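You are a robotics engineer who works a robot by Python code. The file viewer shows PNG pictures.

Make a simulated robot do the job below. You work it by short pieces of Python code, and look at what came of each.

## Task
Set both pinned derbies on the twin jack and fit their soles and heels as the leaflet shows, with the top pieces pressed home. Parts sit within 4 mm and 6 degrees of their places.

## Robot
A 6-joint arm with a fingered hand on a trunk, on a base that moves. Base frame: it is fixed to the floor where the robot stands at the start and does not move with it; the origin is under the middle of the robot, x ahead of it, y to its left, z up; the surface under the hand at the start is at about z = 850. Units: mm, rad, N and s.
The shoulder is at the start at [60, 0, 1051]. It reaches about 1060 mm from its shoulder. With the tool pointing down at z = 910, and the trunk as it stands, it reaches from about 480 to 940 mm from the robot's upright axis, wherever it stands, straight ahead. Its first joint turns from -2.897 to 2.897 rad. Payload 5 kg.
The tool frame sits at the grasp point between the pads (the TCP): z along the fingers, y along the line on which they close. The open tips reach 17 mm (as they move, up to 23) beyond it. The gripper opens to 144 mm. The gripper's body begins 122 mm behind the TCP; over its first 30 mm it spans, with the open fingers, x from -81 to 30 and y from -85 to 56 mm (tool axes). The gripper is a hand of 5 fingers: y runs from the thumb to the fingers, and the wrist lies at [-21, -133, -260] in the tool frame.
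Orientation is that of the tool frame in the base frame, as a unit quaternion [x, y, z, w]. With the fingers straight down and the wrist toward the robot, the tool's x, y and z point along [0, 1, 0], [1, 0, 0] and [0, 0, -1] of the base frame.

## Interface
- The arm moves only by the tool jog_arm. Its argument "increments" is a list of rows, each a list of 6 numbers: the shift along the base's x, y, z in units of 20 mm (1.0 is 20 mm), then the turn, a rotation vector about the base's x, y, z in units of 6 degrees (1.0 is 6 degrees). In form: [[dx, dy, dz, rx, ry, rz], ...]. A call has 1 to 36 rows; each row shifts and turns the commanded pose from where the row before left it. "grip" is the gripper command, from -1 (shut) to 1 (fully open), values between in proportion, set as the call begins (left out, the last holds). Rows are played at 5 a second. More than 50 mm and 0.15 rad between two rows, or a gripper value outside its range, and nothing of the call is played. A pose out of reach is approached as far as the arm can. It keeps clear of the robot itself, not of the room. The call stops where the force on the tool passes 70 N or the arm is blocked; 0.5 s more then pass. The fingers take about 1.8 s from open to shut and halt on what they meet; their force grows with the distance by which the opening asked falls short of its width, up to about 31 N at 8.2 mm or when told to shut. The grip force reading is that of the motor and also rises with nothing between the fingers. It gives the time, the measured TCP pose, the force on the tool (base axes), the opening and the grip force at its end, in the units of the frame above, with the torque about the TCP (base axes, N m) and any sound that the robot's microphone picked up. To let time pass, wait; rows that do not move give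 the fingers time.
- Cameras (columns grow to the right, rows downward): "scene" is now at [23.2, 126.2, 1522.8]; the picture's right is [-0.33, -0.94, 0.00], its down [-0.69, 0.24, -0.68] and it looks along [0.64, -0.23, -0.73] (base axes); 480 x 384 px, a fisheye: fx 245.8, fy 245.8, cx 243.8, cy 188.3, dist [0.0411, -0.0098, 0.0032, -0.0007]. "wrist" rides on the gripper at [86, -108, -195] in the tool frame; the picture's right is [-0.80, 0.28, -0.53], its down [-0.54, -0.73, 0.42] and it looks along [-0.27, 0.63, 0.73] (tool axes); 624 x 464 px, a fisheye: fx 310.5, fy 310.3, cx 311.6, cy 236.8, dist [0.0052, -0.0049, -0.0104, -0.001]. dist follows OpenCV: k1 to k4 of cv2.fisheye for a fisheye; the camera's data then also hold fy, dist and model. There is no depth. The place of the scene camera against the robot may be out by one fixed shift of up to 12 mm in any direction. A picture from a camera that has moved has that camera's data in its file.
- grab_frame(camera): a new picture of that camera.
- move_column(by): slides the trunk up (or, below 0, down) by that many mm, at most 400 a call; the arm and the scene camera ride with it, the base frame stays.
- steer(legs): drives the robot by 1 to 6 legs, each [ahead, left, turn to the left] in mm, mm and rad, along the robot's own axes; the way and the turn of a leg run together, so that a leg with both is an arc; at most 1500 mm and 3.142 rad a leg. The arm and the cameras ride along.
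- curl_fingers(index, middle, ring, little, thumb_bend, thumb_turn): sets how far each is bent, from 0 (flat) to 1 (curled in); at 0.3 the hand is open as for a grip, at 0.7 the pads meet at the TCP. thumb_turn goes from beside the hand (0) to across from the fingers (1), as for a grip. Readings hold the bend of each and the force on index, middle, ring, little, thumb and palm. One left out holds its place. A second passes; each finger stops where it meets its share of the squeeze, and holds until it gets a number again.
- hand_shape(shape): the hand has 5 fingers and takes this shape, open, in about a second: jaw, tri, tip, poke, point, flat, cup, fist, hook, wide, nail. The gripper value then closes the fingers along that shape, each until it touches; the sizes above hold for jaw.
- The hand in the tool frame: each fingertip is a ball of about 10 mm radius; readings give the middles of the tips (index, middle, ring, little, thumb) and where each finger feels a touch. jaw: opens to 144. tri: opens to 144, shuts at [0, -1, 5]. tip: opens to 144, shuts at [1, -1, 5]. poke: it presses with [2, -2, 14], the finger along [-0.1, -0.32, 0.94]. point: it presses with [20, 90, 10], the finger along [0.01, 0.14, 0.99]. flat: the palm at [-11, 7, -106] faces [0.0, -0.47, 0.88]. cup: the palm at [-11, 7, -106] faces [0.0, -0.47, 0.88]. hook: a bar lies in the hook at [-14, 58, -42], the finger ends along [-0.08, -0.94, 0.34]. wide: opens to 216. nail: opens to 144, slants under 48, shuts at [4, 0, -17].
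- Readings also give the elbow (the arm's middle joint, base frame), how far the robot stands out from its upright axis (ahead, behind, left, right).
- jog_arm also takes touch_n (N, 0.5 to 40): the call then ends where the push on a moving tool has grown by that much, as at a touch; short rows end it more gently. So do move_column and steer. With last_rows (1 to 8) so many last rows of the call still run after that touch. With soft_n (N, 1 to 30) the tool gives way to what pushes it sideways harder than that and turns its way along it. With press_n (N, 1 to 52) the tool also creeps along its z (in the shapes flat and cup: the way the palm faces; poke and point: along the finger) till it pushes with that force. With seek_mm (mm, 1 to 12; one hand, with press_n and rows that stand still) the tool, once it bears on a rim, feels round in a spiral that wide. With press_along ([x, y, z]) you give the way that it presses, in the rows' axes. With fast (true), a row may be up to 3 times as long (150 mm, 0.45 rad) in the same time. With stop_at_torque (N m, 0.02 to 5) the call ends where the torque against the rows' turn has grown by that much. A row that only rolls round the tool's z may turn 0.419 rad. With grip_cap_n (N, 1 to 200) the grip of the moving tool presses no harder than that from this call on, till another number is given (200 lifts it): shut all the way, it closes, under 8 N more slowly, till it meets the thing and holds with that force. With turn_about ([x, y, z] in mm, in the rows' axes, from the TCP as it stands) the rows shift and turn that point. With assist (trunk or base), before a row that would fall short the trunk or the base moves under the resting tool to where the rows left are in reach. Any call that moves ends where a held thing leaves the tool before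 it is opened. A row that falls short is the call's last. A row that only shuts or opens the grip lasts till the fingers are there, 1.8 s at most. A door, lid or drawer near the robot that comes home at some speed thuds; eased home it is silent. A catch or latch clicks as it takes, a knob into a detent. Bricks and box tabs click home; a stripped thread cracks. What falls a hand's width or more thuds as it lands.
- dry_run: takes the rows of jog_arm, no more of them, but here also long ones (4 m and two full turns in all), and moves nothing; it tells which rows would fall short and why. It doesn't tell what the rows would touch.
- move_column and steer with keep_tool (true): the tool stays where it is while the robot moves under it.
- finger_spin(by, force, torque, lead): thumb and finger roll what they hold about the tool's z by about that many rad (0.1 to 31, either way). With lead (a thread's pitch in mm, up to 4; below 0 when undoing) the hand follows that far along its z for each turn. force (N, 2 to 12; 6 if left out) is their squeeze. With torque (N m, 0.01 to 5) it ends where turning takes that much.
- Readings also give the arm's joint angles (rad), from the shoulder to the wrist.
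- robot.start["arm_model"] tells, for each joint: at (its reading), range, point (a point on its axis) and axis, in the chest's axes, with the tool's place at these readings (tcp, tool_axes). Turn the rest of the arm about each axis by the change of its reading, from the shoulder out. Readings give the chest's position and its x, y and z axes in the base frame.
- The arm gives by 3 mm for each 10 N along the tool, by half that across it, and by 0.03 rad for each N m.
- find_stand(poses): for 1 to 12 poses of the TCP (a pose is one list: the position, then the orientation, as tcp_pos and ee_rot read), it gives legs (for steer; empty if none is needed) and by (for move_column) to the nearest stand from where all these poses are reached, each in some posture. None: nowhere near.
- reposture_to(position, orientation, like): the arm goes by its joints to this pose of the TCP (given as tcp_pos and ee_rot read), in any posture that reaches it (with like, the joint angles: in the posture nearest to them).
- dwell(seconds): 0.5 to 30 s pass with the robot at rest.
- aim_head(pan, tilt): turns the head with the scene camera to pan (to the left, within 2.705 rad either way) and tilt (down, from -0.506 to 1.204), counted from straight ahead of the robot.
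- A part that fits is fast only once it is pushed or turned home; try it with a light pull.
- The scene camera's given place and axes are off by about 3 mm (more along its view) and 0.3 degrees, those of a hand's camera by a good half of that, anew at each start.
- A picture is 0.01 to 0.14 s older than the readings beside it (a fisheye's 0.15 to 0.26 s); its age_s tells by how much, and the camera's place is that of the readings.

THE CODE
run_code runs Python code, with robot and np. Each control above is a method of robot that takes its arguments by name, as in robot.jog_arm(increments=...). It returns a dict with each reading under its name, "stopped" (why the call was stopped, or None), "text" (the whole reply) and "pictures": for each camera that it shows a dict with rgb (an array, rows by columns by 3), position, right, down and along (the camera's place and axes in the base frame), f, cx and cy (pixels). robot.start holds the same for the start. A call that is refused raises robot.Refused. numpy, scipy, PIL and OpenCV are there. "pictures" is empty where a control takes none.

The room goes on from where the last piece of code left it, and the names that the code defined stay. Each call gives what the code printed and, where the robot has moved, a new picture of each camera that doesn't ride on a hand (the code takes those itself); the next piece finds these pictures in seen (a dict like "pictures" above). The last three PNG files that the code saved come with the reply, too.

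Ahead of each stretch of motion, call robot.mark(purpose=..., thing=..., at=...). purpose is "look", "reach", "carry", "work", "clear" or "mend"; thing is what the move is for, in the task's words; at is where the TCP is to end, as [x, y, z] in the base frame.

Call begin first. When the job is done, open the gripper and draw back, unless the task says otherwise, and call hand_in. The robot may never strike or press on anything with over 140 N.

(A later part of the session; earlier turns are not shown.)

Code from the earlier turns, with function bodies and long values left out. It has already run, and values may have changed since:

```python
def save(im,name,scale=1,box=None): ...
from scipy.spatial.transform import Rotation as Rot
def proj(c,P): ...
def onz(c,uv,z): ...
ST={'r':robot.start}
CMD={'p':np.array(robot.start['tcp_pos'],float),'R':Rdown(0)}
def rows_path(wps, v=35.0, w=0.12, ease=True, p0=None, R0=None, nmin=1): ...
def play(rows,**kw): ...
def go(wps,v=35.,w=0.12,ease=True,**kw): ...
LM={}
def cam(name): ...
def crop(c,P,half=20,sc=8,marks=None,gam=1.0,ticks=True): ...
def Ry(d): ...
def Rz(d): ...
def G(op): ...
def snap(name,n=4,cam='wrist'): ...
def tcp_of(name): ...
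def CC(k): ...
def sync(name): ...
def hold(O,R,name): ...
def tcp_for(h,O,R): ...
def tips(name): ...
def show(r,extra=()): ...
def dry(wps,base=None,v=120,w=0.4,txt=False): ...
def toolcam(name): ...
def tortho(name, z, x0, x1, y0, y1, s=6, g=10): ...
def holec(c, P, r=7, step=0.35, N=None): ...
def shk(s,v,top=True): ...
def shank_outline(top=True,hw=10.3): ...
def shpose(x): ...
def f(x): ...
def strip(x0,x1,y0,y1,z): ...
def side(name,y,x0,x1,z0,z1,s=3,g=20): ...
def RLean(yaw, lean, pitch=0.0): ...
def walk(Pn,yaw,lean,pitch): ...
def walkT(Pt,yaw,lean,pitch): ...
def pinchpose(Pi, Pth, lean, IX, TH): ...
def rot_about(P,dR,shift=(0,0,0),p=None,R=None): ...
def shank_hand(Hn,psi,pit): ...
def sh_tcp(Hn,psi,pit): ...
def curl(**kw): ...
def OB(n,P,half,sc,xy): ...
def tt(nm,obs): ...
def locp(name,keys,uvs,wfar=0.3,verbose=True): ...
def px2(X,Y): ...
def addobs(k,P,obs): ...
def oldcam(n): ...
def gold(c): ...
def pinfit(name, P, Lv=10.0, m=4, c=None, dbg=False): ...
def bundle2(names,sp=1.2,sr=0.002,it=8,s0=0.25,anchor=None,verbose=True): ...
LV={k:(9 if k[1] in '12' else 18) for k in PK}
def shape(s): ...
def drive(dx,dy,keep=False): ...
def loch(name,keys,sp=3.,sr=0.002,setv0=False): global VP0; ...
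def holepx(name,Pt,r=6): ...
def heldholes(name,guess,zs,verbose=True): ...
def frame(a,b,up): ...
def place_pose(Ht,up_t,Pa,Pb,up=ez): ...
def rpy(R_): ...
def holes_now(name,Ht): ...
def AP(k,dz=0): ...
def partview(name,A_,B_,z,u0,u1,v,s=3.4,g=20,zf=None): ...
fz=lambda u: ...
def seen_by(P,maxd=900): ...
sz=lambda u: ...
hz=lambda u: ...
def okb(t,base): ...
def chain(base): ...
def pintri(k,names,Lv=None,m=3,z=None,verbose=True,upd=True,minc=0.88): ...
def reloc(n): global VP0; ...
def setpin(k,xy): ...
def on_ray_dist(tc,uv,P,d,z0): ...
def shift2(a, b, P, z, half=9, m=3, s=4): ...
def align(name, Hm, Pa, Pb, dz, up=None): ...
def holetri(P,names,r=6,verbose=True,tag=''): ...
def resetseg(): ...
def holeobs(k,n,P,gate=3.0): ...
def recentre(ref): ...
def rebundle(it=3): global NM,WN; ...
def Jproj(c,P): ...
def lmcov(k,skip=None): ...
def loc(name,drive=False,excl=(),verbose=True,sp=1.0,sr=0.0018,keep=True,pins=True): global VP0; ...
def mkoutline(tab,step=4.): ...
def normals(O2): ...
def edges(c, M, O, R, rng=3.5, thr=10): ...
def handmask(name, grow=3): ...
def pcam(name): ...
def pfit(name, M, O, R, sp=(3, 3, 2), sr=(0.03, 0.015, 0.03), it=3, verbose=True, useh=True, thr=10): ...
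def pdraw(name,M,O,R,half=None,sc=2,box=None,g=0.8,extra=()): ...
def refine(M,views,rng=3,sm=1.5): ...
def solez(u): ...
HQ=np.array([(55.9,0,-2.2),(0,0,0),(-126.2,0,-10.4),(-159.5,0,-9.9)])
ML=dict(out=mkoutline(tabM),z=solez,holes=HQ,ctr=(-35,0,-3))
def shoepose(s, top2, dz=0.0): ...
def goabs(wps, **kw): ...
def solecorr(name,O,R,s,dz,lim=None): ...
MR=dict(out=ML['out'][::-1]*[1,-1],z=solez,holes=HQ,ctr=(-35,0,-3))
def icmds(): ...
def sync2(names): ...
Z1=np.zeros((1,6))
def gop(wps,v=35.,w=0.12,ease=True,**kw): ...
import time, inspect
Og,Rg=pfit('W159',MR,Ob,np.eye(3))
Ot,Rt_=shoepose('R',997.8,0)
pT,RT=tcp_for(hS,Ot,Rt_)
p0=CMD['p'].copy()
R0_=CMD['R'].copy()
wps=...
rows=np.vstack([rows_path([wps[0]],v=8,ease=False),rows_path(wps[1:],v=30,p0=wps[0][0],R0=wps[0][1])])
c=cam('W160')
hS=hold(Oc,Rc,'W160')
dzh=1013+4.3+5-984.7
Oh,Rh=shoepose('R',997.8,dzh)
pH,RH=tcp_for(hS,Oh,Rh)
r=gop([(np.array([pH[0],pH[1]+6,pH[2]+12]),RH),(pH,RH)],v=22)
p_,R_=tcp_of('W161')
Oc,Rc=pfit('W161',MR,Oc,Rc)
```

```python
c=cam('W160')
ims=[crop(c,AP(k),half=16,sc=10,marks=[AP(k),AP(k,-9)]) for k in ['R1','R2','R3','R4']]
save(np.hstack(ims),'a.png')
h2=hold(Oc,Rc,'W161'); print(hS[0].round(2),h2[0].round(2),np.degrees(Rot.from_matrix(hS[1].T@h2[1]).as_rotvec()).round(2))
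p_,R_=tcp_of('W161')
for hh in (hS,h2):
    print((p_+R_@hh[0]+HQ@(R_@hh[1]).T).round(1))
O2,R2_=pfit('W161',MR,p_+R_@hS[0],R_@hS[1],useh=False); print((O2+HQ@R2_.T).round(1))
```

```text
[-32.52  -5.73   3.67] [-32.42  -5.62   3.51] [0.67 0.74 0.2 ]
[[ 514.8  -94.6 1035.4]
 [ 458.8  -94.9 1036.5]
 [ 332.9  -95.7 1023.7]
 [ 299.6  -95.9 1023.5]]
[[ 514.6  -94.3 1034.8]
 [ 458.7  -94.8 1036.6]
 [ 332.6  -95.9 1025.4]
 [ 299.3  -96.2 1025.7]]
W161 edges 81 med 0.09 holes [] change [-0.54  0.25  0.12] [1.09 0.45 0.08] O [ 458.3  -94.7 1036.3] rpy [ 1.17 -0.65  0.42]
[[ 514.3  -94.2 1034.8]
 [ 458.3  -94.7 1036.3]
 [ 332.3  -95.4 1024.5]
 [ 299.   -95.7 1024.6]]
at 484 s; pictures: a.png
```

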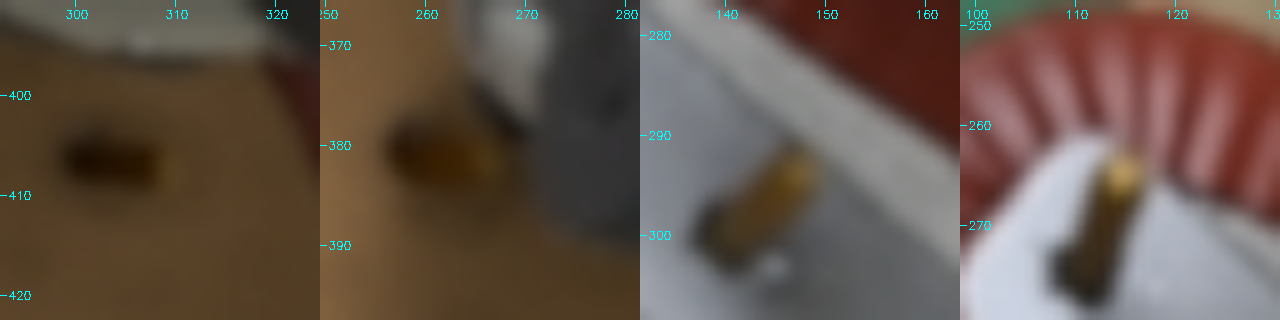

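```python
O2=(O2+Oc)/2; R2_=Rot.from_matrix([R2_,Rc]).mean().as_matrix()
tg=solecorr('W161',O2,R2_,'R',4); sync('W161')
r=gop([(tg[0]+[0,-0.2,0],tg[1])],v=3); show(r)
snap('W162'); loc('W162')
hS=hold(O2,R2_,'W161')
p_,R_=tcp_of('W162'); Oc,Rc=pfit('W162',MR,p_+R_@hS[0],R_@hS[1],useh=False)
tg=solecorr('W162',Oc,Rc,'R',17); print((Oc+HQ@Rc.T).round(1))
save(pdraw('W162',MR,Oc,Rc),'a.png')
```

```text
shift [-1.8 -2.2 -4. ] turn -0.48 z [1034.8 1036.5 1025.  1025.2]
tcp_pos: [422.7, -95.4, 1030.0] | wrist_force: [0.1, 0.4, -1.3] | torque: [0.02, 0.01, -0.02] | opening: 75.4 | grasp_force: 13.0
W162 11 pts, med 0.08 vp [0.6 0.2 0.5] sd [0.3 0.4 0.5] tcp [ 424.3  -95.5 1030.3] rpy [-8.12 -0.33 94.52] pL3[0.8, -0.6] pL4[0.4, -0.6]
W162 edges 81 med 0.07 holes [] change [ 0.17 -0.19  0.17] [0.09 0.12 0.07] O [ 457.2  -98.6 1031.4] rpy [ 0.91 -0.25  0.08]
shift [ -0.5   1.2 -17. ] turn -0.09 z [1029.4 1031.4 1020.4 1020.8]
[[ 513.1  -98.5 1029.4]
 [ 457.2  -98.6 1031.4]
 [ 331.1  -98.6 1020.4]
 [ 297.8  -98.6 1020.8]]
at 485 s; pictures: scene, a.png
```

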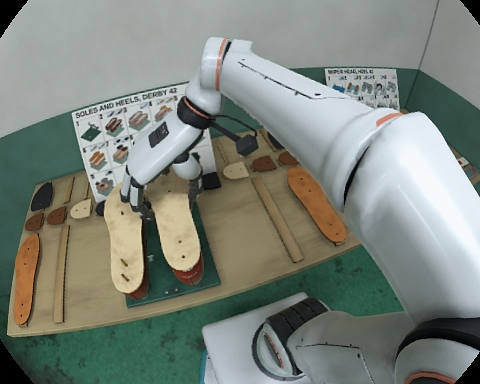

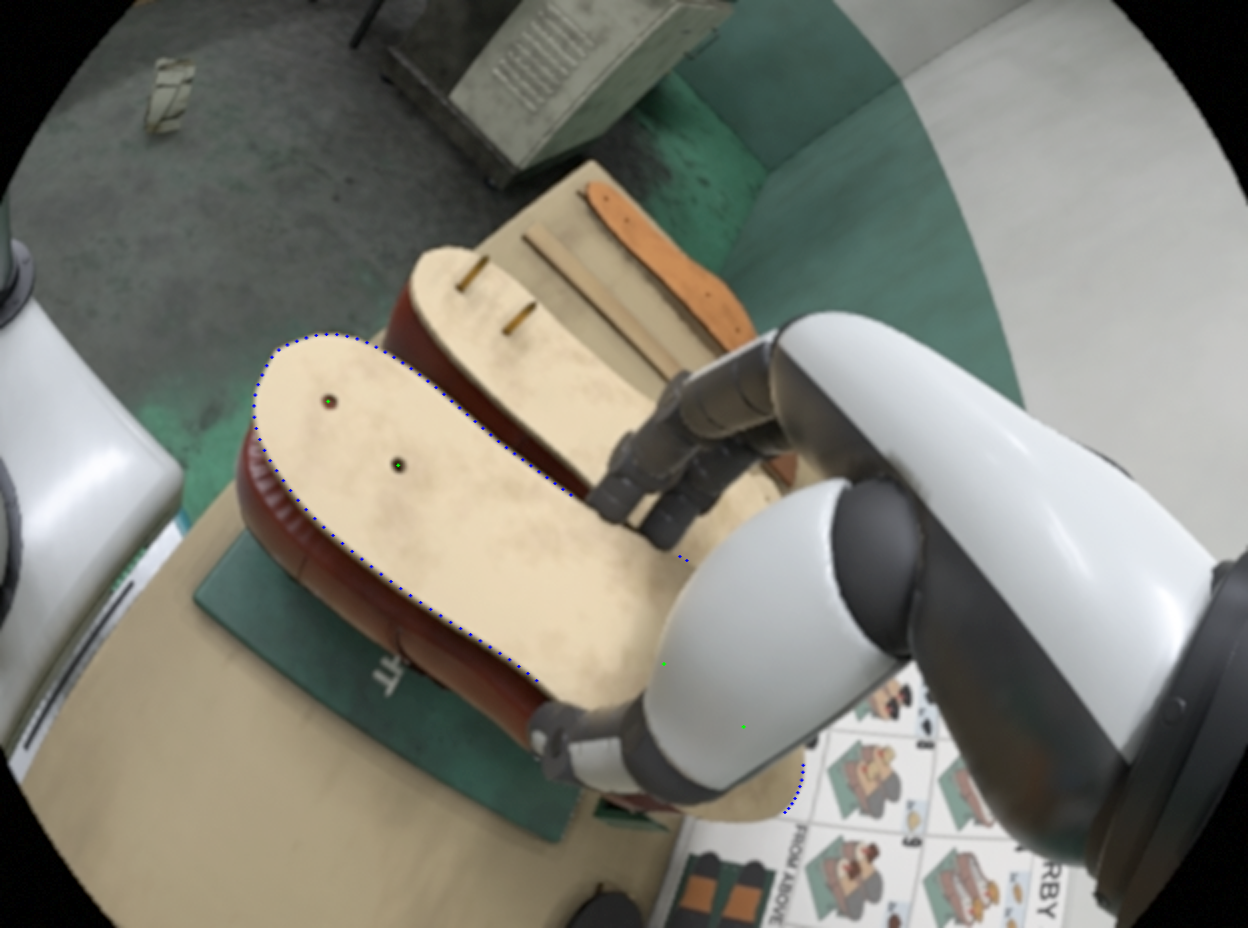

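```python
print(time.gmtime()[3:6], ST['r']['clock'], ST['r']['tcp_pos'])
sync('W162'); p0=CMD['p'].copy(); R0_=CMD['R'].copy()
r=go([(p0+[-0.4,0.6,-2],R0_),(p0+[-0.4,0.6,-15],R0_)],v=3,ease=False,touch_n=4); show(r,['finger forces'])
snap('W163'); loc('W163')
p_,R_=tcp_of('W163'); Oc,Rc=pfit('W163',MR,p_+R_@hS[0],R_@hS[1],useh=False)
tg=solecorr('W163',Oc,Rc,'R',0); print((Oc+HQ@Rc.T).round(1))
save(pdraw('W163',MR,Oc,Rc),'a.png')
```

```text
(13, 16, 7) 484.5 [422.7, -95.4, 1030.0]
tcp_pos: [422.7, -96.3, 1013.8] | wrist_force: [1.0, 0.8, -1.0] | torque: [0.02, 0.0, -0.05] | opening: 75.3 | grasp_force: 12.8 | finger forces: [4.5, 7.5, 0.0, 0.0, 11.7, 0.1]
W163 11 pts, med 0.06 vp [0.3 0.5 2. ] sd [0.3 0.4 0.5] tcp [ 423.3  -96.4 1015.8] rpy [-8.09 -0.31 94.42] pL3[0.4, -0.4] pL4[0.5, -0.9]
W163 edges 73 med 0.15 holes [] change [-0.24 -0.89  1.89] [ 0.49  2.48 -1.74] O [ 455.9 -101.4 1017.1] rpy [ 1.26  2.17 -1.78]
shift [1.  2.1 0. ] turn 1.8 z [1012.8 1017.1 1011.5 1013.2]
[[ 511.7 -103.1 1012.8]
 [ 455.9 -101.4 1017.1]
 [ 329.5  -97.2 1011.5]
 [ 296.2  -96.2 1013.2]]
at 486 s; pictures: scene, a.png
```

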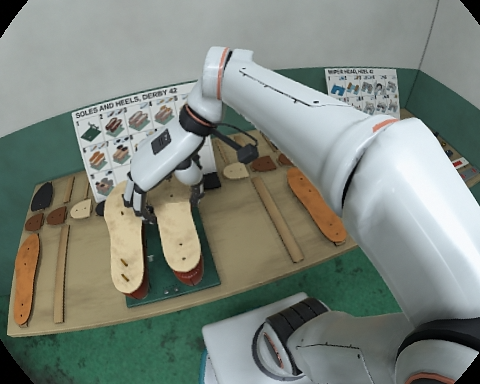

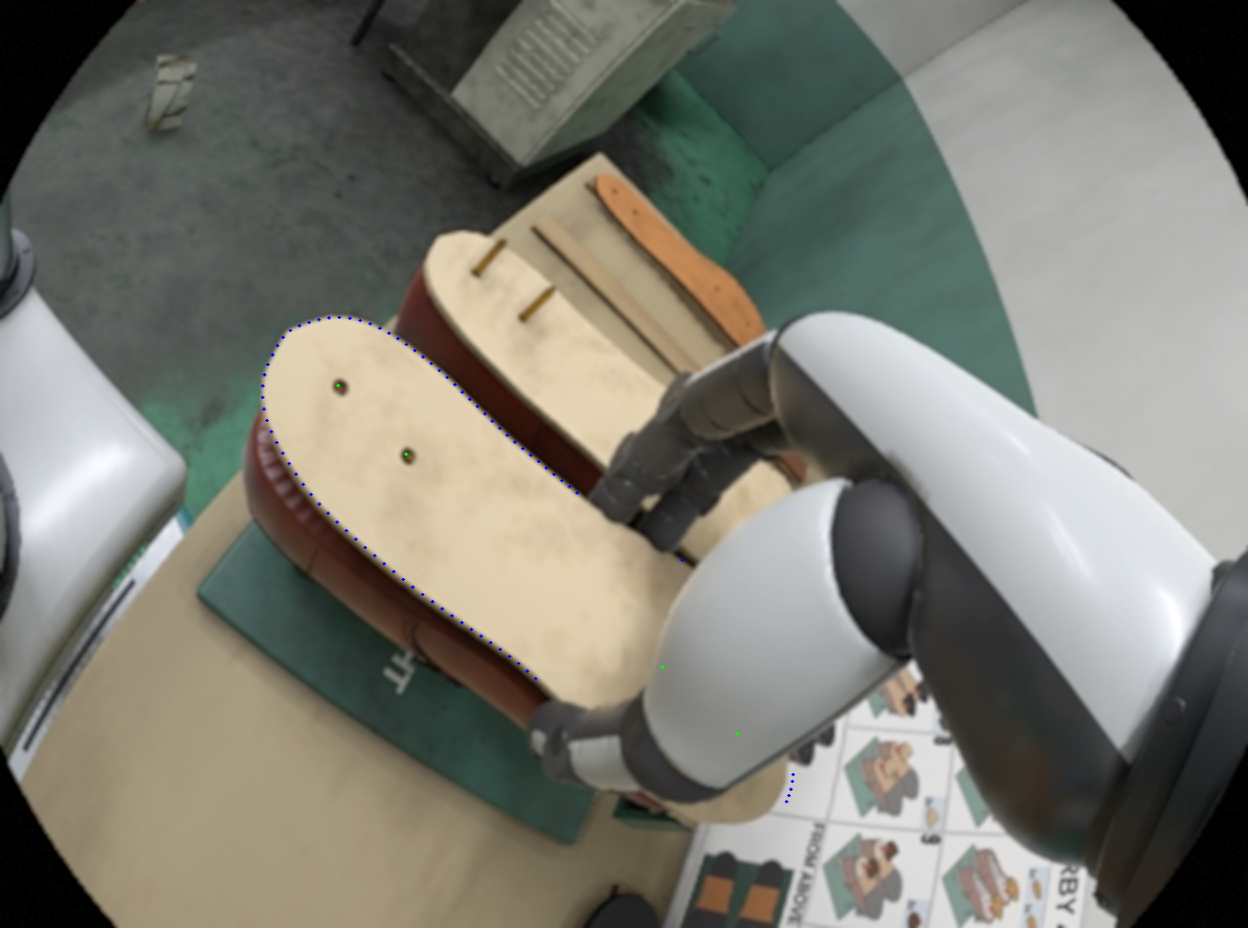

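```python
p_,R_=tcp_of('W163')
O0=p_+R_@hS[0]; R00=R_@hS[1]
Og_,Rg_=rot_about(p_+R_@np.array([0,0,5.]),Ry(5),(0,0,0),O0,R00)
Oc,Rc=pfit('W163',MR,Og_,Rg_,useh=False,sr=(0.03,0.05,0.02)); Oc,Rc=pfit('W163',MR,Oc,Rc,useh=False)
print((Oc+HQ@Rc.T).round(1))
Oc2,Rc2=pfit('W163',MR,Oc,Rc,useh=True); print((Oc2+HQ@Rc2.T).round(1))
save(pdraw('W163',MR,Oc,Rc),'a.png')
c=cam('W163')
save(np.hstack([crop(c,Oc+Rc@HQ[i],half=14,sc=14) for i in (2,3)]),'b.png')
for n in ['W160','W161','W162','W163']:
    for k in ['L3','L4','R3','R4']:
        o=pinfit(n,AP(k),LV[k]) if (k[0]=='L' or n=='W160') else None
        if o is not None: print(n,k,(o[0]-proj(cam(n),AP(k))).round(2),round(o[1],2),(onz(cam(n),o[0],AP(k)[2])-AP(k)).round(1))
```

```text
W163 edges 73 med 0.07 holes [] change [0.46 0.04 0.34] [-0.03 -0.66 -0.46] O [ 456.9  -99.6 1014.6] rpy [ 0.73  4.01 -0.55]
W163 edges 73 med 0.06 holes [] change [-0.01 -0.16  0.29] [-0.07 -0.11 -0.07] O [ 456.9  -99.8 1015. ] rpy [ 0.65  3.91 -0.63]
[[ 512.5 -100.4 1009. ]
 [ 456.9  -99.8 1015. ]
 [ 330.3  -98.3 1013.2]
 [ 297.1  -98.  1016. ]]
W163 edges 73 med 0.05 holes [[0.1, 0.1], [-0.6, -0.1]] change [ 0.09 -0.06  0.14] [-0.06  0.03  0.01] O [ 457.   -99.9 1015.1] rpy [ 0.6   3.93 -0.61]
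[[ 512.6 -100.5 1009.1]
 [ 457.   -99.9 1015.1]
 [ 330.4  -98.4 1013.4]
 [ 297.2  -98.1 1016.2]]
W160 L3 [ 0.11 -0.57] 0.58 [-0.3  0.6  0. ]
W160 L4 [-0.65  0.53] 0.83 [-0.1 -1.   0. ]
W160 R3 [-0.8   0.98] 0.98 [-0. -1.  0.]
W160 R4 [-0.32  0.38] 0.91 [ 0.  -0.4  0. ]
W161 L3 [-2.59  2.5 ] 0.97 [-0.2 -5.3  0. ]
W161 L4 [-1.95  2.48] 0.96 [ 0.7 -4.6  0. ]
W162 L3 [-2.94  2.67] 0.97 [-0.3 -5.9  0. ]
W162 L4 [-2.1   2.55] 0.96 [ 0.6 -4.9  0. ]
W163 L3 [-2.71  2.62] 0.97 [-0.2 -5.7  0. ]
W163 L4 [-2.36  2.99] 0.97 [ 0.8 -5.7  0. ]
at 486 s; pictures: a.png, b.png
```

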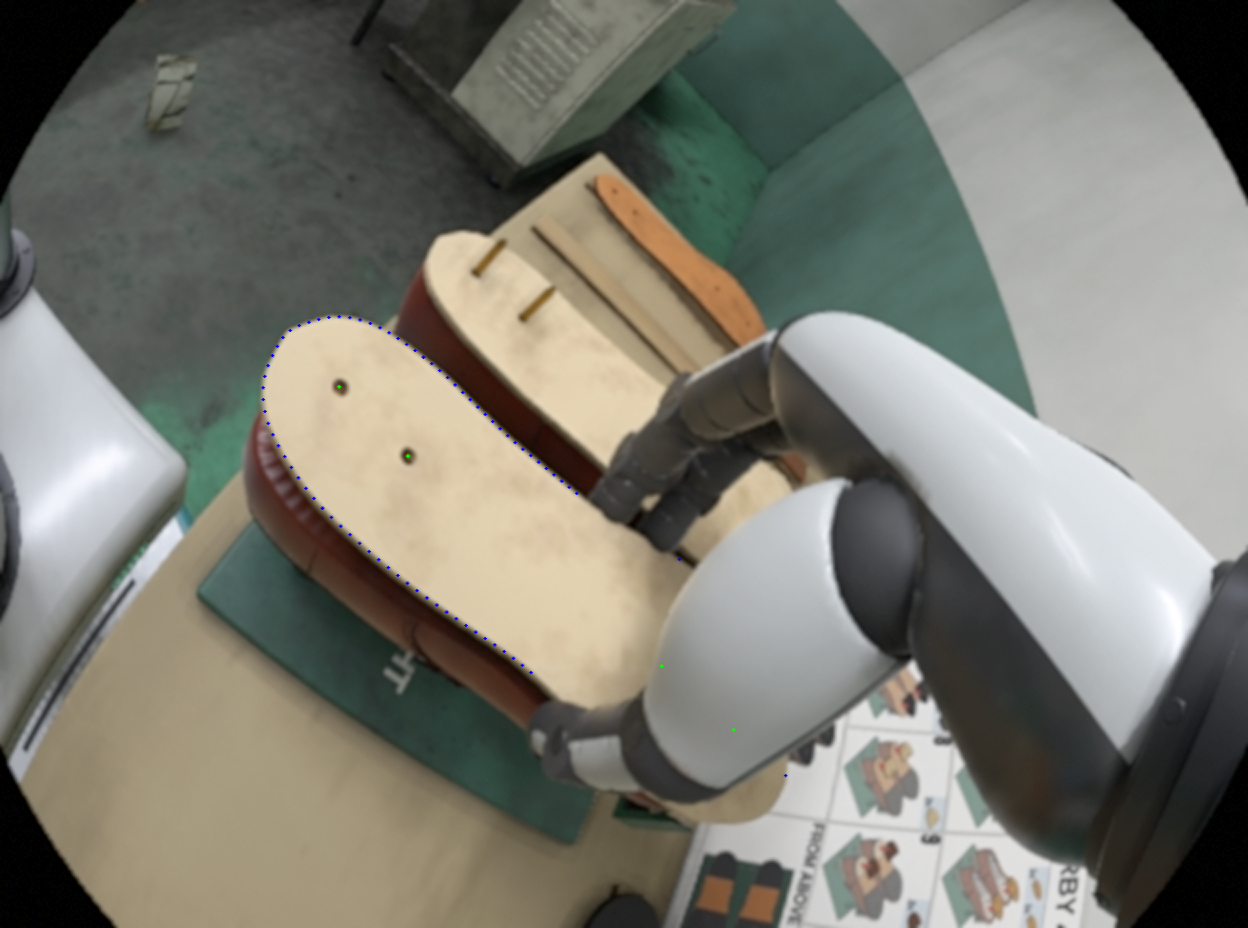

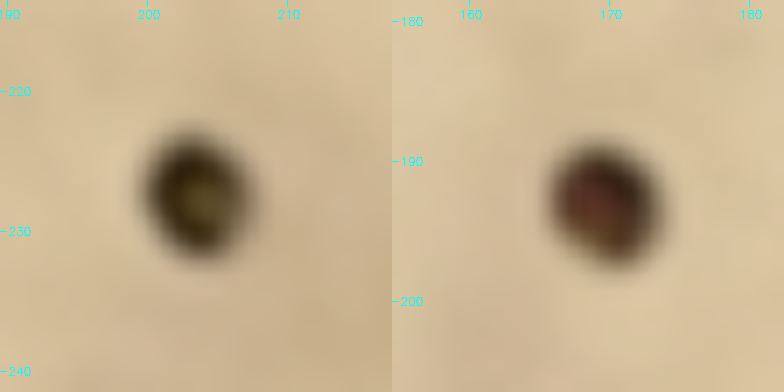

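```python
sync('W163')
hS=hold(Oc2,Rc2,'W163')
pA,RA=rot_about([313.5,-97.8,1013],Rz(0.65),(0.2,0.7,0))
pB,RB=rot_about(pA+[0,0,-4],Ry(-3.5),(0,0,-3),pA,RA)
rows=np.vstack([rows_path([(pA,RA)],v=5),Z1,rows_path([(pB,RB)],v=2,w=0.016,ease=False,p0=pA,R0=RA),Z1]); print(len(rows))
r=play(rows); show(r,['finger forces'])
snap('W164'); loc('W164')
p_,R_=tcp_of('W164'); Oc,Rc=pfit('W164',MR,p_+R_@hS[0],R_@hS[1],useh=False,sr=(0.03,0.05,0.02)); Oc,Rc=pfit('W164',MR,Oc,Rc,useh=False)
tg=solecorr('W164',Oc,Rc,'R',0); print((Oc+HQ@Rc.T).round(1))
save(pdraw('W164',MR,Oc,Rc),'a.png')
c=cam('W164')
save(np.hstack([crop(c,Oc+Rc@HQ[i],half=14,sc=14) for i in (2,3)]),'b.png')
```

```text
7
tcp_pos: [424.5, -95.0, 1011.9] | wrist_force: [-0.7, 0.8, 0.0] | torque: [-0.03, 0.0, 0.0] | opening: 75.3 | grasp_force: 12.7 | finger forces: [4.5, 7.5, 0.0, 0.1, 11.7, 0.1]
W164 11 pts, med 0.11 vp [-1.5  0.8 -3.3] sd [0.3 0.4 0.5] tcp [ 422.9  -94.2 1009. ] rpy [-1.156e+01  7.000e-02  9.481e+01] pR4[1.0, -1.5]
W164 edges 79 med 0.08 holes [] change [-0.14 -0.13 -0.49] [ 0.24 -3.64  0.19] O [ 456.3  -97.5 1012.1] rpy [ 0.76 -3.2  -0.08]
W164 edges 80 med 0.07 holes [] change [-0.13  0.07 -0.2 ] [ 0.15 -0.11 -0.07] O [ 456.1  -97.5 1011.9] rpy [ 0.91 -3.31 -0.15]
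shift [ 0.2 -0.1  0. ] turn 0.14 z [1012.9 1011.9  994.3  992.8]
[[ 512.1  -97.6 1012.9]
 [ 456.1  -97.5 1011.9]
 [ 330.8  -97.   994.3]
 [ 297.5  -96.9  992.8]]
at 488 s; pictures: scene, a.png, b.png
```

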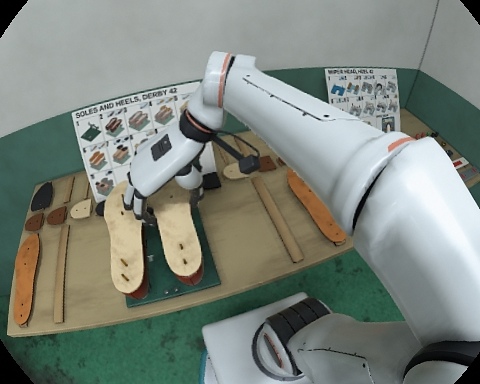

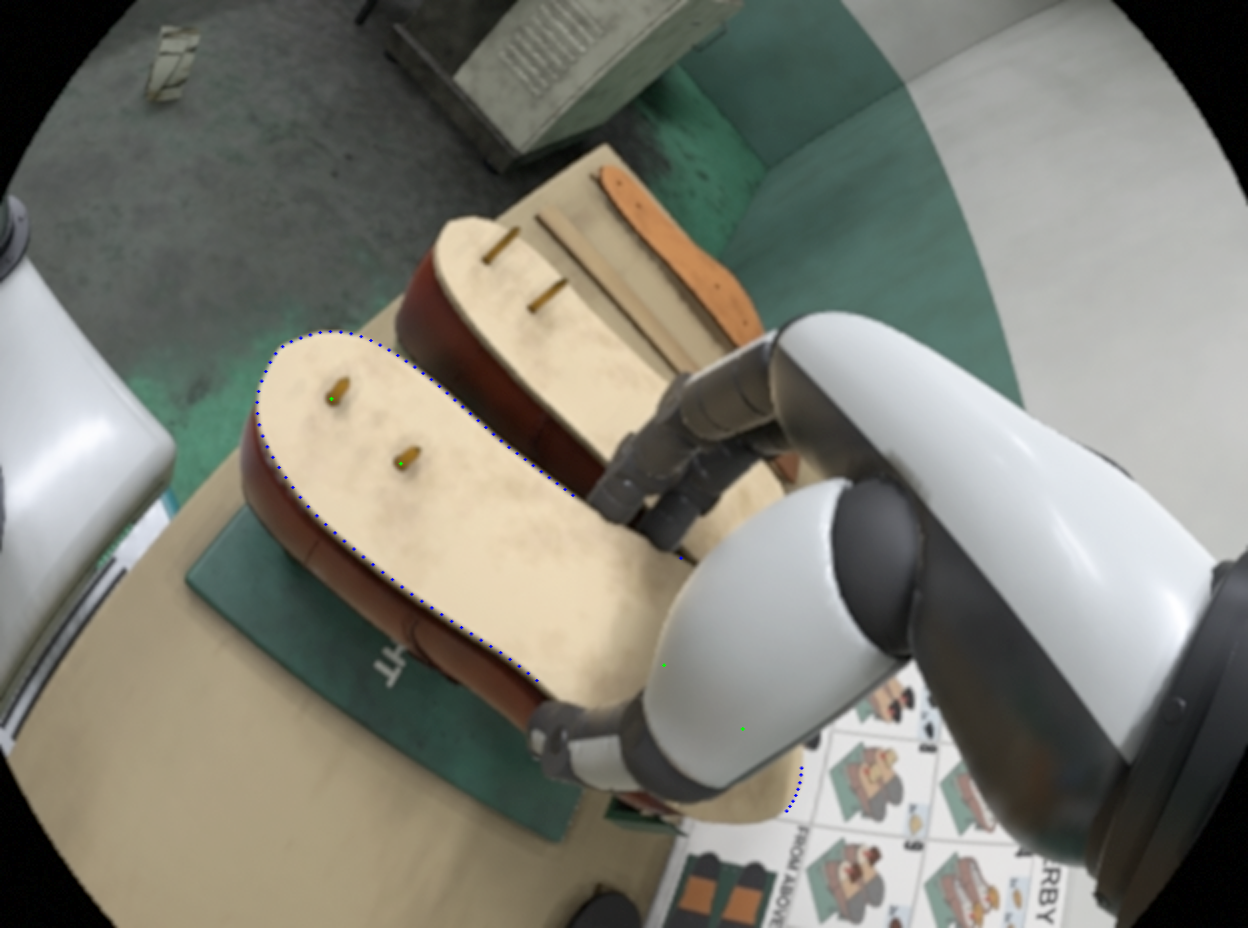

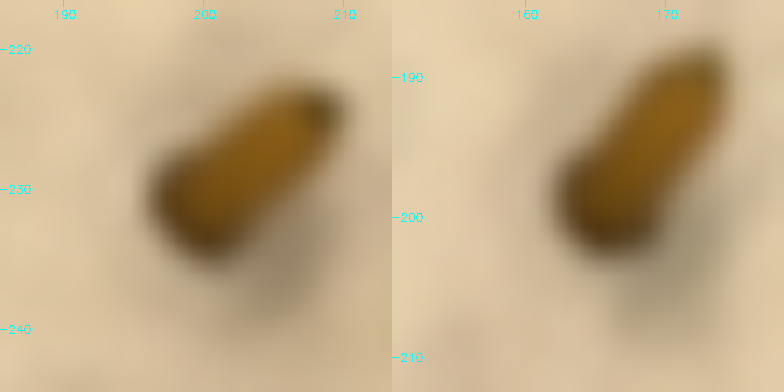

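```python
sync('W164'); hS=hold(Oc,Rc,'W164')
pA,RA=rot_about([400,-97.5,1004],Ry(2.2),(0.2,0,-5))
r=go([(pA,RA),(pA+[0,0,-11],RA)],v=3,w=0.02,ease=False,touch_n=5); show(r,['finger forces'])
snap('W165'); loc('W165')
p_,R_=tcp_of('W165'); Oc,Rc=pfit('W165',MR,p_+R_@hS[0],R_@hS[1],useh=False,sr=(0.03,0.05,0.02)); Oc,Rc=pfit('W165',MR,Oc,Rc,useh=False)
tg=solecorr('W165',Oc,Rc,'R',0); print((Oc+HQ@Rc.T).round(1))
save(pdraw('W165',MR,Oc,Rc),'a.png')
```

```text
tcp_pos: [422.9, -94.5, 996.2] | wrist_force: [0.0, 0.0, 2.7] | torque: [-0.06, -0.03, -0.09] | opening: 75.3 | grasp_force: 12.9 | finger forces: [4.6, 7.9, 0.0, 0.0, 12.5, 0.0]
W165 13 pts, med 0.11 vp [ 0.1  0.8 -0.5] sd [0.2 0.3 0.4] tcp [423.1 -93.5 995.6] rpy [-9.59 -0.11 94.75] pL3[0.0, 0.2] pL4[0.5, -0.7] pR3[0.8, -0.8] pR4[0.3, -0.5]
W165 edges 79 med 0.09 holes [] change [-0.07  0.11  0.12] [-0.15 -0.17  0.17] O [456.2 -96.6 997.6] rpy [ 0.76 -1.5  -0.04]
W165 edges 79 med 0.09 holes [] change [ 0.04 -0.02  0.05] [-0.05  0.03  0.02] O [456.3 -96.6 997.6] rpy [ 0.71 -1.47 -0.02]
shift [ 0.4 -0.9  0. ] turn 0.01 z [996.8 997.6 984.  983.6]
[[512.2 -96.6 996.8]
 [456.3 -96.6 997.6]
 [330.4 -96.4 984. ]
 [297.1 -96.4 983.6]]
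at 489 s; pictures: scene, a.png
```

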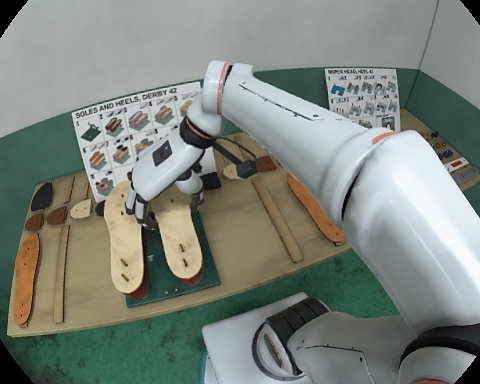

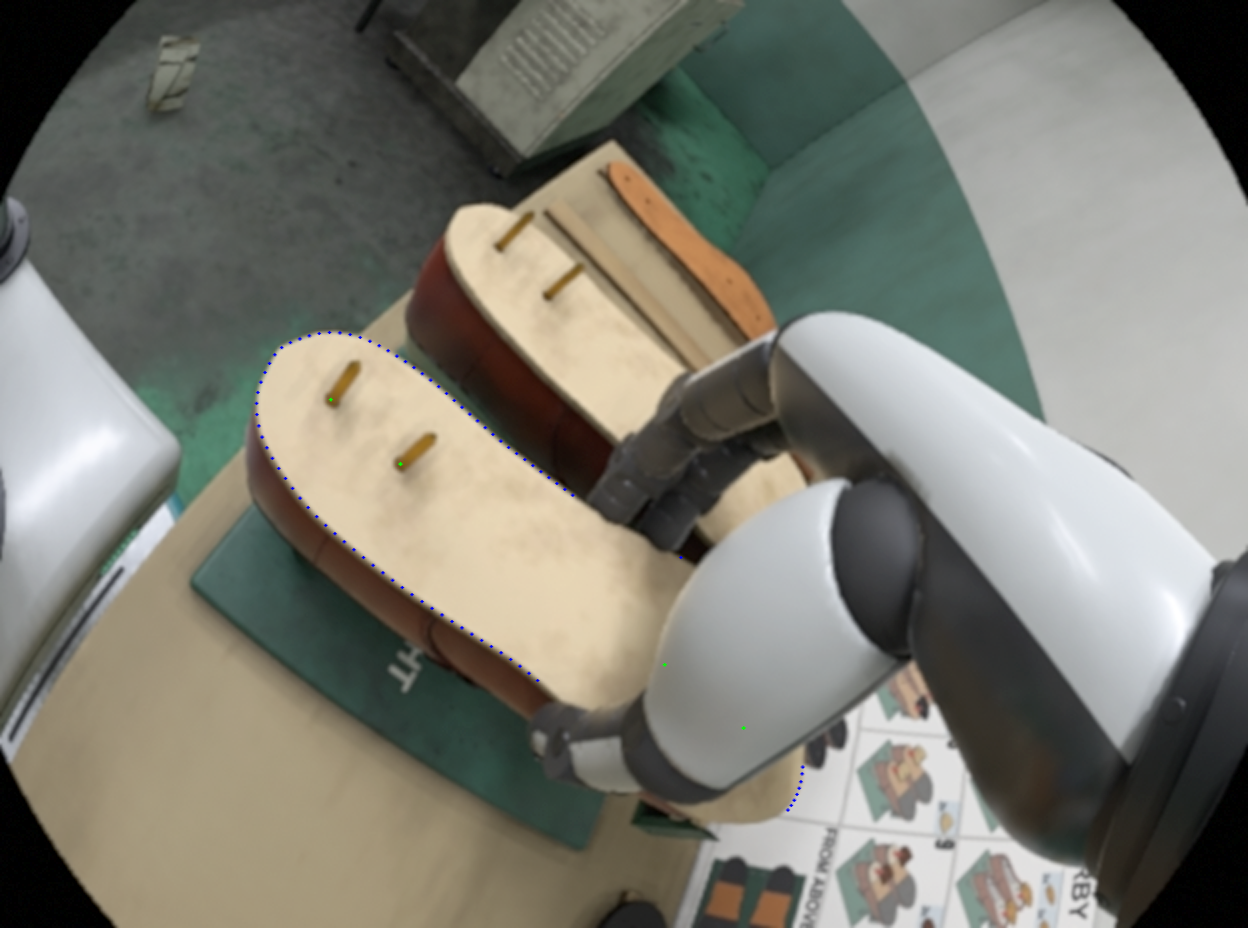

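```python
sync('W165'); p0=CMD['p'].copy(); R0_=CMD['R'].copy()
Rs=RLean(95.5,7,0)
pV=np.array([478,-55,1060.])
robot.mark(purpose='clear',thing='midsole on the right derby',at=pV.tolist())
r=play(np.zeros((2,6)),grip=G(92),grip_cap_n=200); show(r)
r=go([(p0+[0,0,30],R0_),(pV,Rs)],v=25); show(r)
LV['R1']=4; LV['R2']=4
snap('W166'); loc('W166')
Om,Rm_=shoepose('R',997.8)
Om,Rm_=pfit('W166',MR,Om,Rm_,useh=False); print((Om+HQ@Rm_.T).round(1))
save(pdraw('W166',MR,Om,Rm_),'a.png')
c=cam('W166')
save(np.hstack([crop(c,AP(k,-5),half=16,sc=10,marks=[(AP(k),(255,0,0))]) for k in ['R1','R2','R3','R4']]),'b.png')
```

```text
tcp_pos: [422.6, -93.3, 996.1] | wrist_force: [1.1, -0.3, -0.4] | torque: [0.0, 0.0, -0.01] | opening: 92.4 | grasp_force: 0.1
tcp_pos: [478.4, -54.5, 1059.9] | wrist_force: [1.2, -0.2, -0.2] | torque: [-0.01, 0.0, 0.0] | opening: 92.5 | grasp_force: 0.0
W166 19 pts, med 0.13 vp [-0.6 -0.8 -0.1] sd [0.2 0.2 0.4] tcp [ 478.2  -56.8 1059. ] rpy [-6.87e+00  7.00e-02  9.55e+01] pL2[0.1, 0.1] pL1[-0.5, -0.6] pR2[0.3, 0.1] pL3[0.4, -0.5] pL4[0.4, -0.9] pR3[-0.1, -0.6]
W166 edges 145 med 0.13 holes [] change [ 0.    0.33 -0.13] [ 0.2  -0.07  0.22] O [456.7 -97.  997.7] rpy [ 0.19 -1.12  0.18]
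[[512.6 -96.8 996.6]
 [456.7 -97.  997.7]
 [330.7 -97.3 984.9]
 [297.4 -97.4 984.7]]
at 493 s; pictures: scene, a.png, b.png
```

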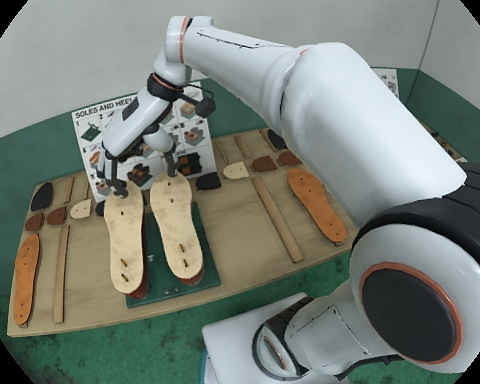

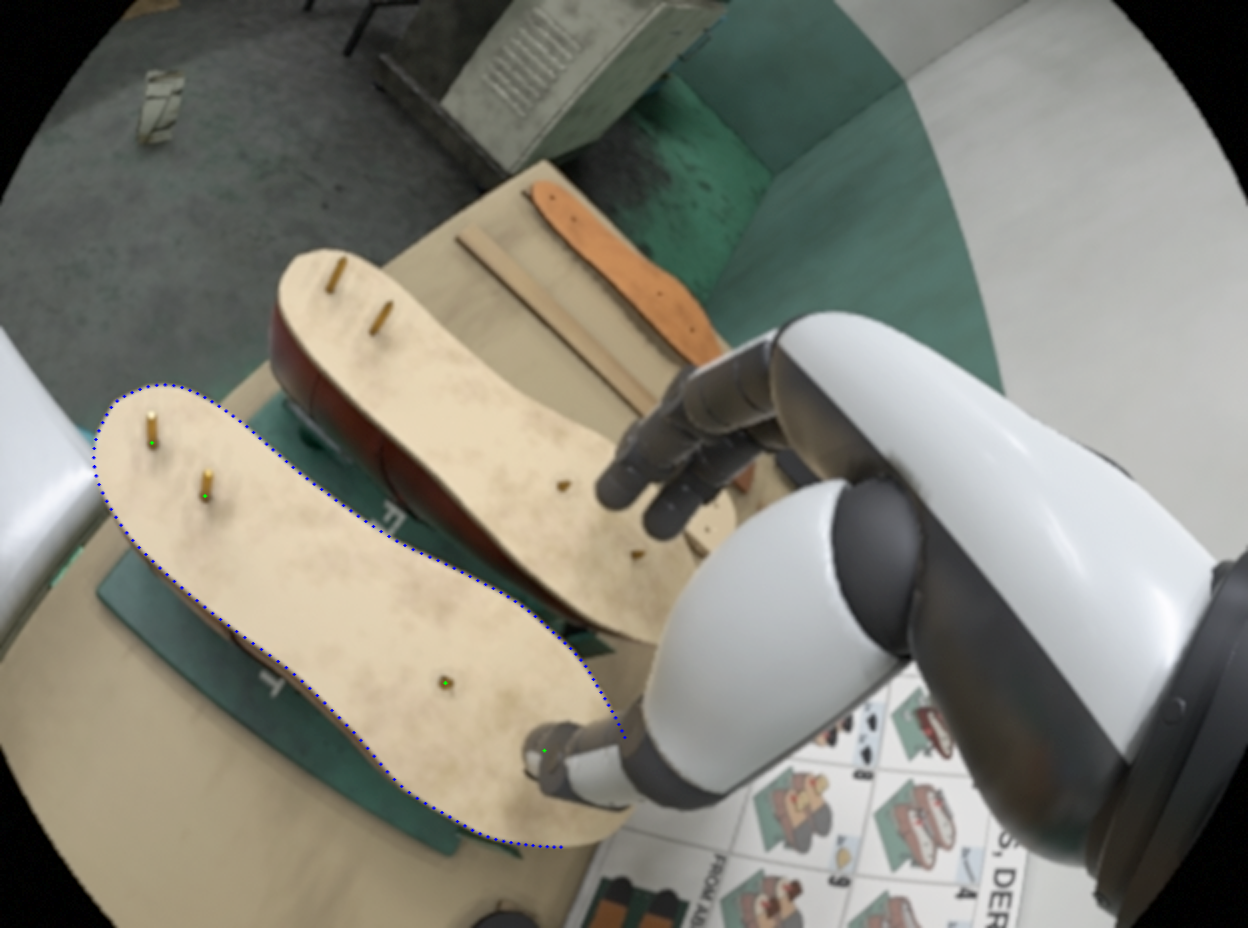

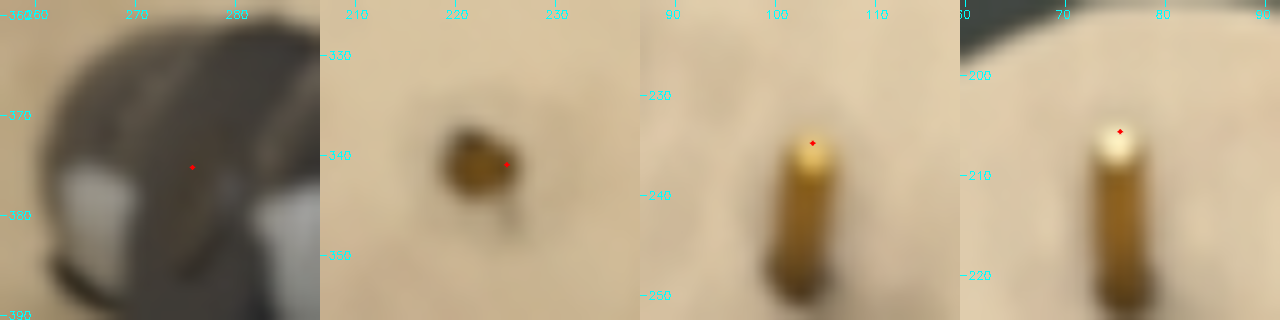

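```python
sync2(['W165','W166'])
pP=np.array([446,405,925.])
wps=[(np.array([470,110,1058.]),Rs),(np.array([455,300,1010.]),Rs),(pP,Rs)]
print(dry(wps+[(np.array([440,412,873.]),Rs)]))
robot.mark(purpose='reach',thing='outsole for the left derby',at=[440,412,873])
r=go(wps,v=40,grip=G(100)); show(r)
snap('W167'); loc('W167',excl=('Lo1','Lo2','Lo3','Lo4'))
import copy
MOL=copy.copy(ML); MOL['out']=ML['out'].copy(); MOL['hc']=15
Ob=np.array([472.7,416,874.]); 
Ob,Rb=pfit('W167',MOL,Ob,np.eye(3),sp=(3,4,1),sr=(0.01,0.005,0.03))
save(pdraw('W167',MOL,Ob,Rb),'a.png')
```

```text
every row is in reach
tcp_pos: [445.3, 407.0, 926.1] | wrist_force: [-0.7, -0.7, -0.1] | torque: [-0.01, 0.04, -0.02] | opening: 99.9 | grasp_force: 0.1
W167 3 pts, med 0.23 vp [ 0.4 -0.9 -0.2] sd [0.7 0.4 0.7] tcp [446.3 405.4 925.4] rpy [-7.050e+00  6.000e-02  9.535e+01] 
W167 edges 99 med 0.08 holes [[-0.1, -0.0], [0.0, 0.1], [-0.0, 0.1]] change [-0.11 -1.46  0.28] [-0.18 -0.05 -0.12] O [472.6 414.5 874.3] rpy [-0.18 -0.05 -0.12]
at 496 s; pictures: scene, a.png
```

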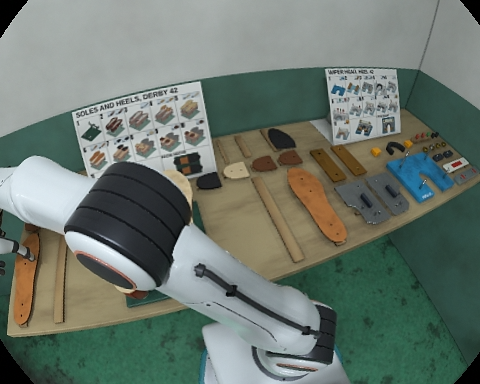

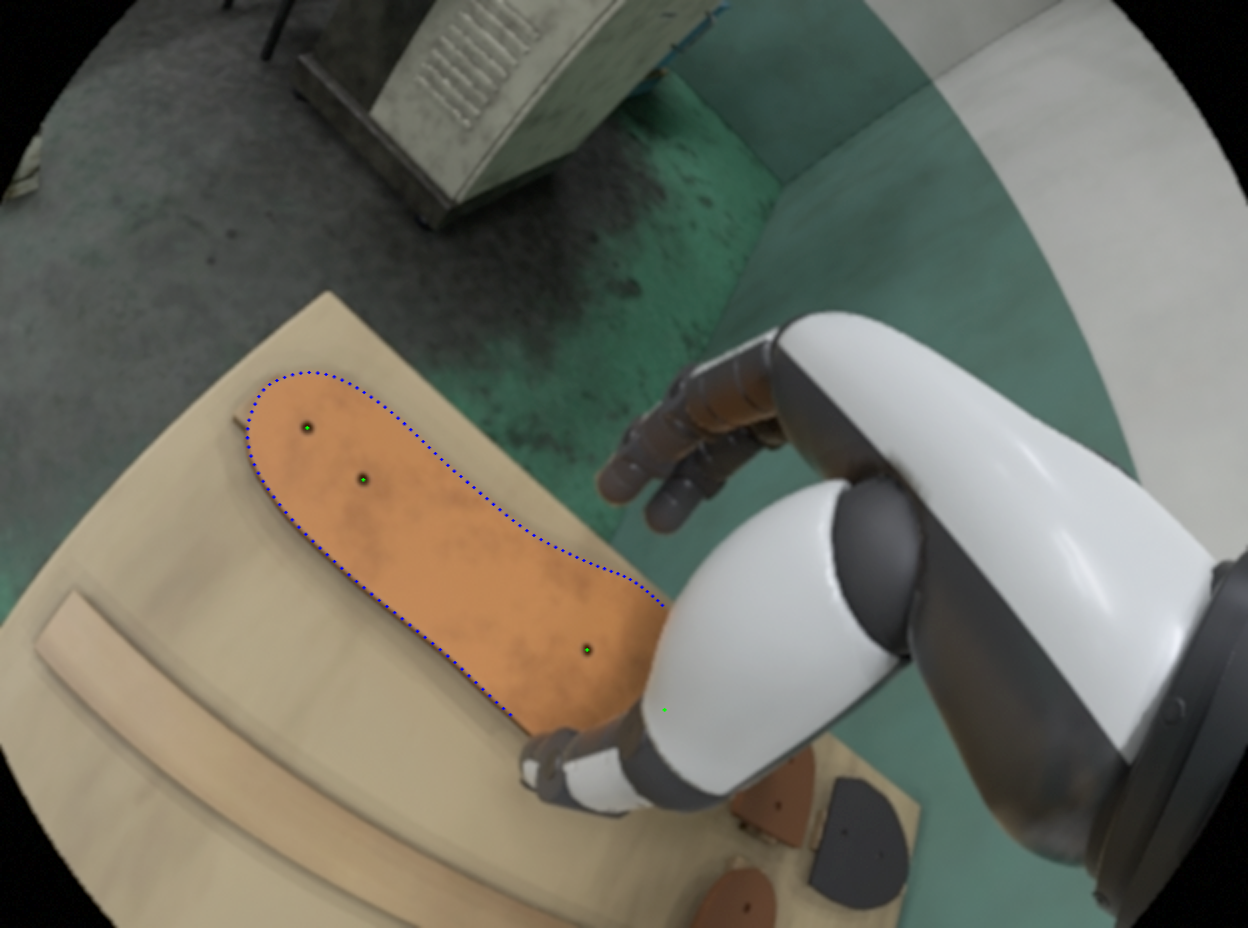

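```python
o=ML['out']
for u in (-44,-32,-20):
    up=o[o[:,1]>0]; dn=o[o[:,1]<0]; up=up[np.argsort(up[:,0])]; dn=dn[np.argsort(dn[:,0])]
    print(u,np.interp(u,up[:,0],up[:,1]).round(1),np.interp(u,dn[:,0],dn[:,1]).round(1))
sync('W167')
pG=Ob+np.array([-31.5,-4.3,-0.9]); print(pG)
r=gop([(pG+[0,0,22],Rs),(pG,Rs)],v=18); show(r)
snap('W168'); loc('W168',excl=('Lo1','Lo2','Lo3','Lo4'))
O_,R__=pfit('W168',MOL,Ob,Rb,sp=(3,3,1.5),sr=(0.01,0.005,0.03))
print((tips('W168')-O_).round(1))
save(pdraw('W168',MOL,O_,R__),'a.png')
```

```text
-44 34.1 -42.1
-32 36.5 -44.6
-20 39.4 -46.7
[441.08495283 410.17474922 873.40773138]
tcp_pos: [440.6, 410.0, 873.7] | wrist_force: [-0.3, 0.2, 0.2] | torque: [0.01, -0.01, 0.01] | opening: 99.9 | grasp_force: 0.0
W168 few landmarks ['Lbb3'] tcp [441.4 409.7 872.8]
W168 edges 82 med 0.1 holes [[0.0, 0.2], [-0.2, 0.0]] change [-0.01 -0.01  0.86] [-0.03 -0.1  -0.12] O [472.6 414.4 875.2] rpy [-0.22 -0.15 -0.24]
[[-49.6  53.4 -10. ]
 [-23.6  56.7  -7.6]
 [ -5.1 -12.4  79.7]
 [  9.4 -12.6  91.1]
 [-25.  -66.2  -6.3]]
at 498 s; pictures: scene, a.png
```

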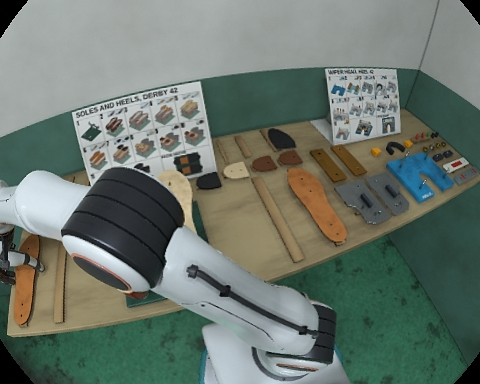

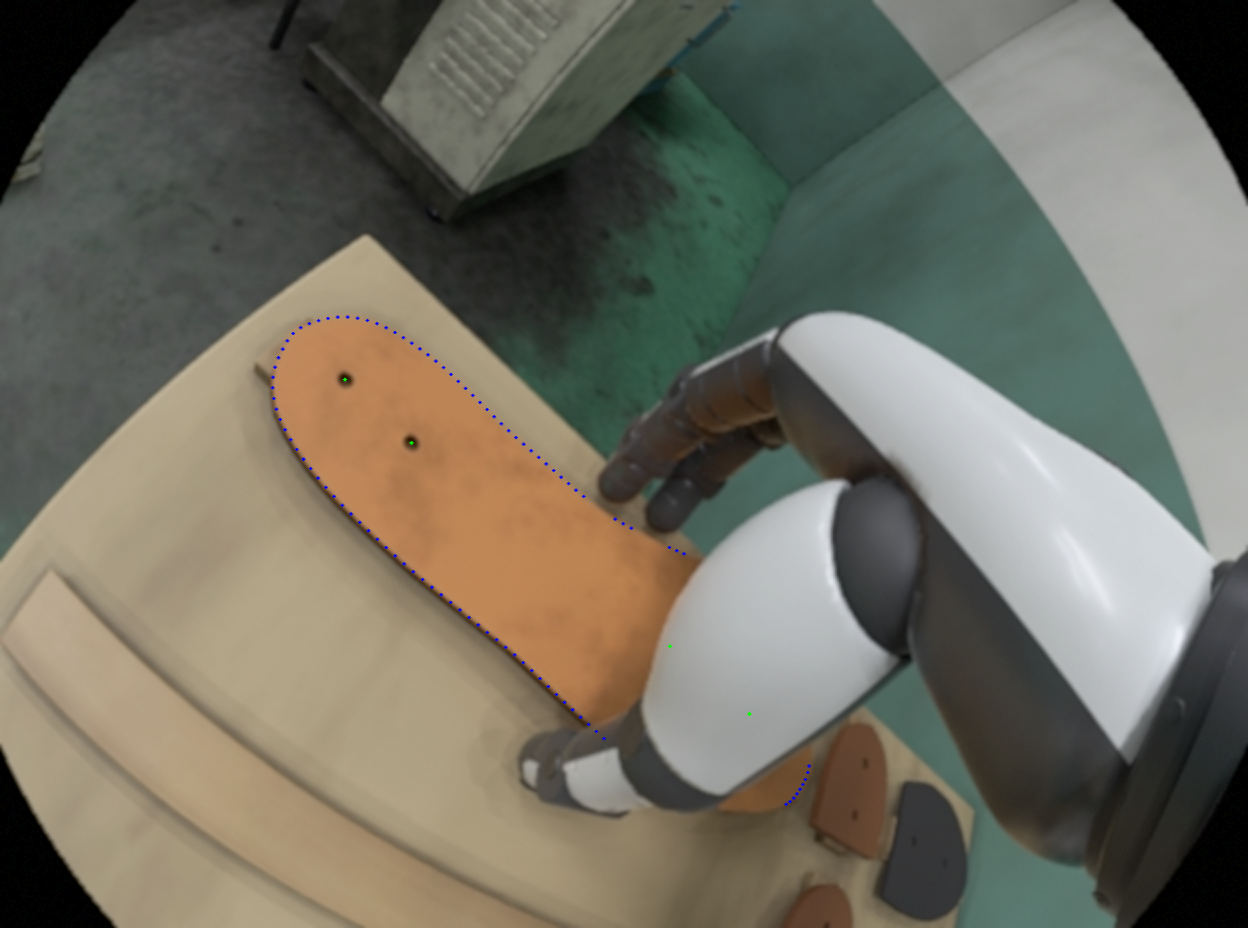

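```python
rows=np.zeros((4,6)); rows[0,2]=1.5/20
r=play(rows,grip=G(60),grip_cap_n=13); show(r,['finger forces'])
snap('W169'); loc('W169',excl=('Lo1','Lo2','Lo3','Lo4'))
Og,Rg=pfit('W169',MOL,O_,R__)
print((tips('W169')-Og).round(1))
hS=hold(Og,Rg,'W169')
save(pdraw('W169',MOL,Og,Rg),'a.png')
c=cam('W169'); save(crop(c,[275,350],half=40,sc=8),'b.png')
```

```text
tcp_pos: [441.0, 410.1, 875.4] | wrist_force: [0.8, 1.2, 0.9] | torque: [-0.01, 0.03, -0.04] | opening: 76.3 | grasp_force: 12.8 | finger forces: [5.3, 6.9, 0.0, 0.0, 11.5, 0.1]
W169 few landmarks ['Lbb4', 'Lbb3'] tcp [441.5 410.3 875. ]
W169 edges 75 med 0.1 holes [[-0.0, 0.2], [-0.1, 0.1]] change [ 0.76  0.79 -0.67] [-0.02 -0.1  -0.32] O [473.3 415.  874.6] rpy [-0.24 -0.26 -0.56]
[[-47.7  40.5  -6.9]
 [-23.7  46.1  -3.9]
 [ -7.4 -12.2  89.2]
 [  7.3 -10.6  99.1]
 [-26.3 -54.2  -3.9]]
at 499 s; pictures: scene, a.png, b.png
```

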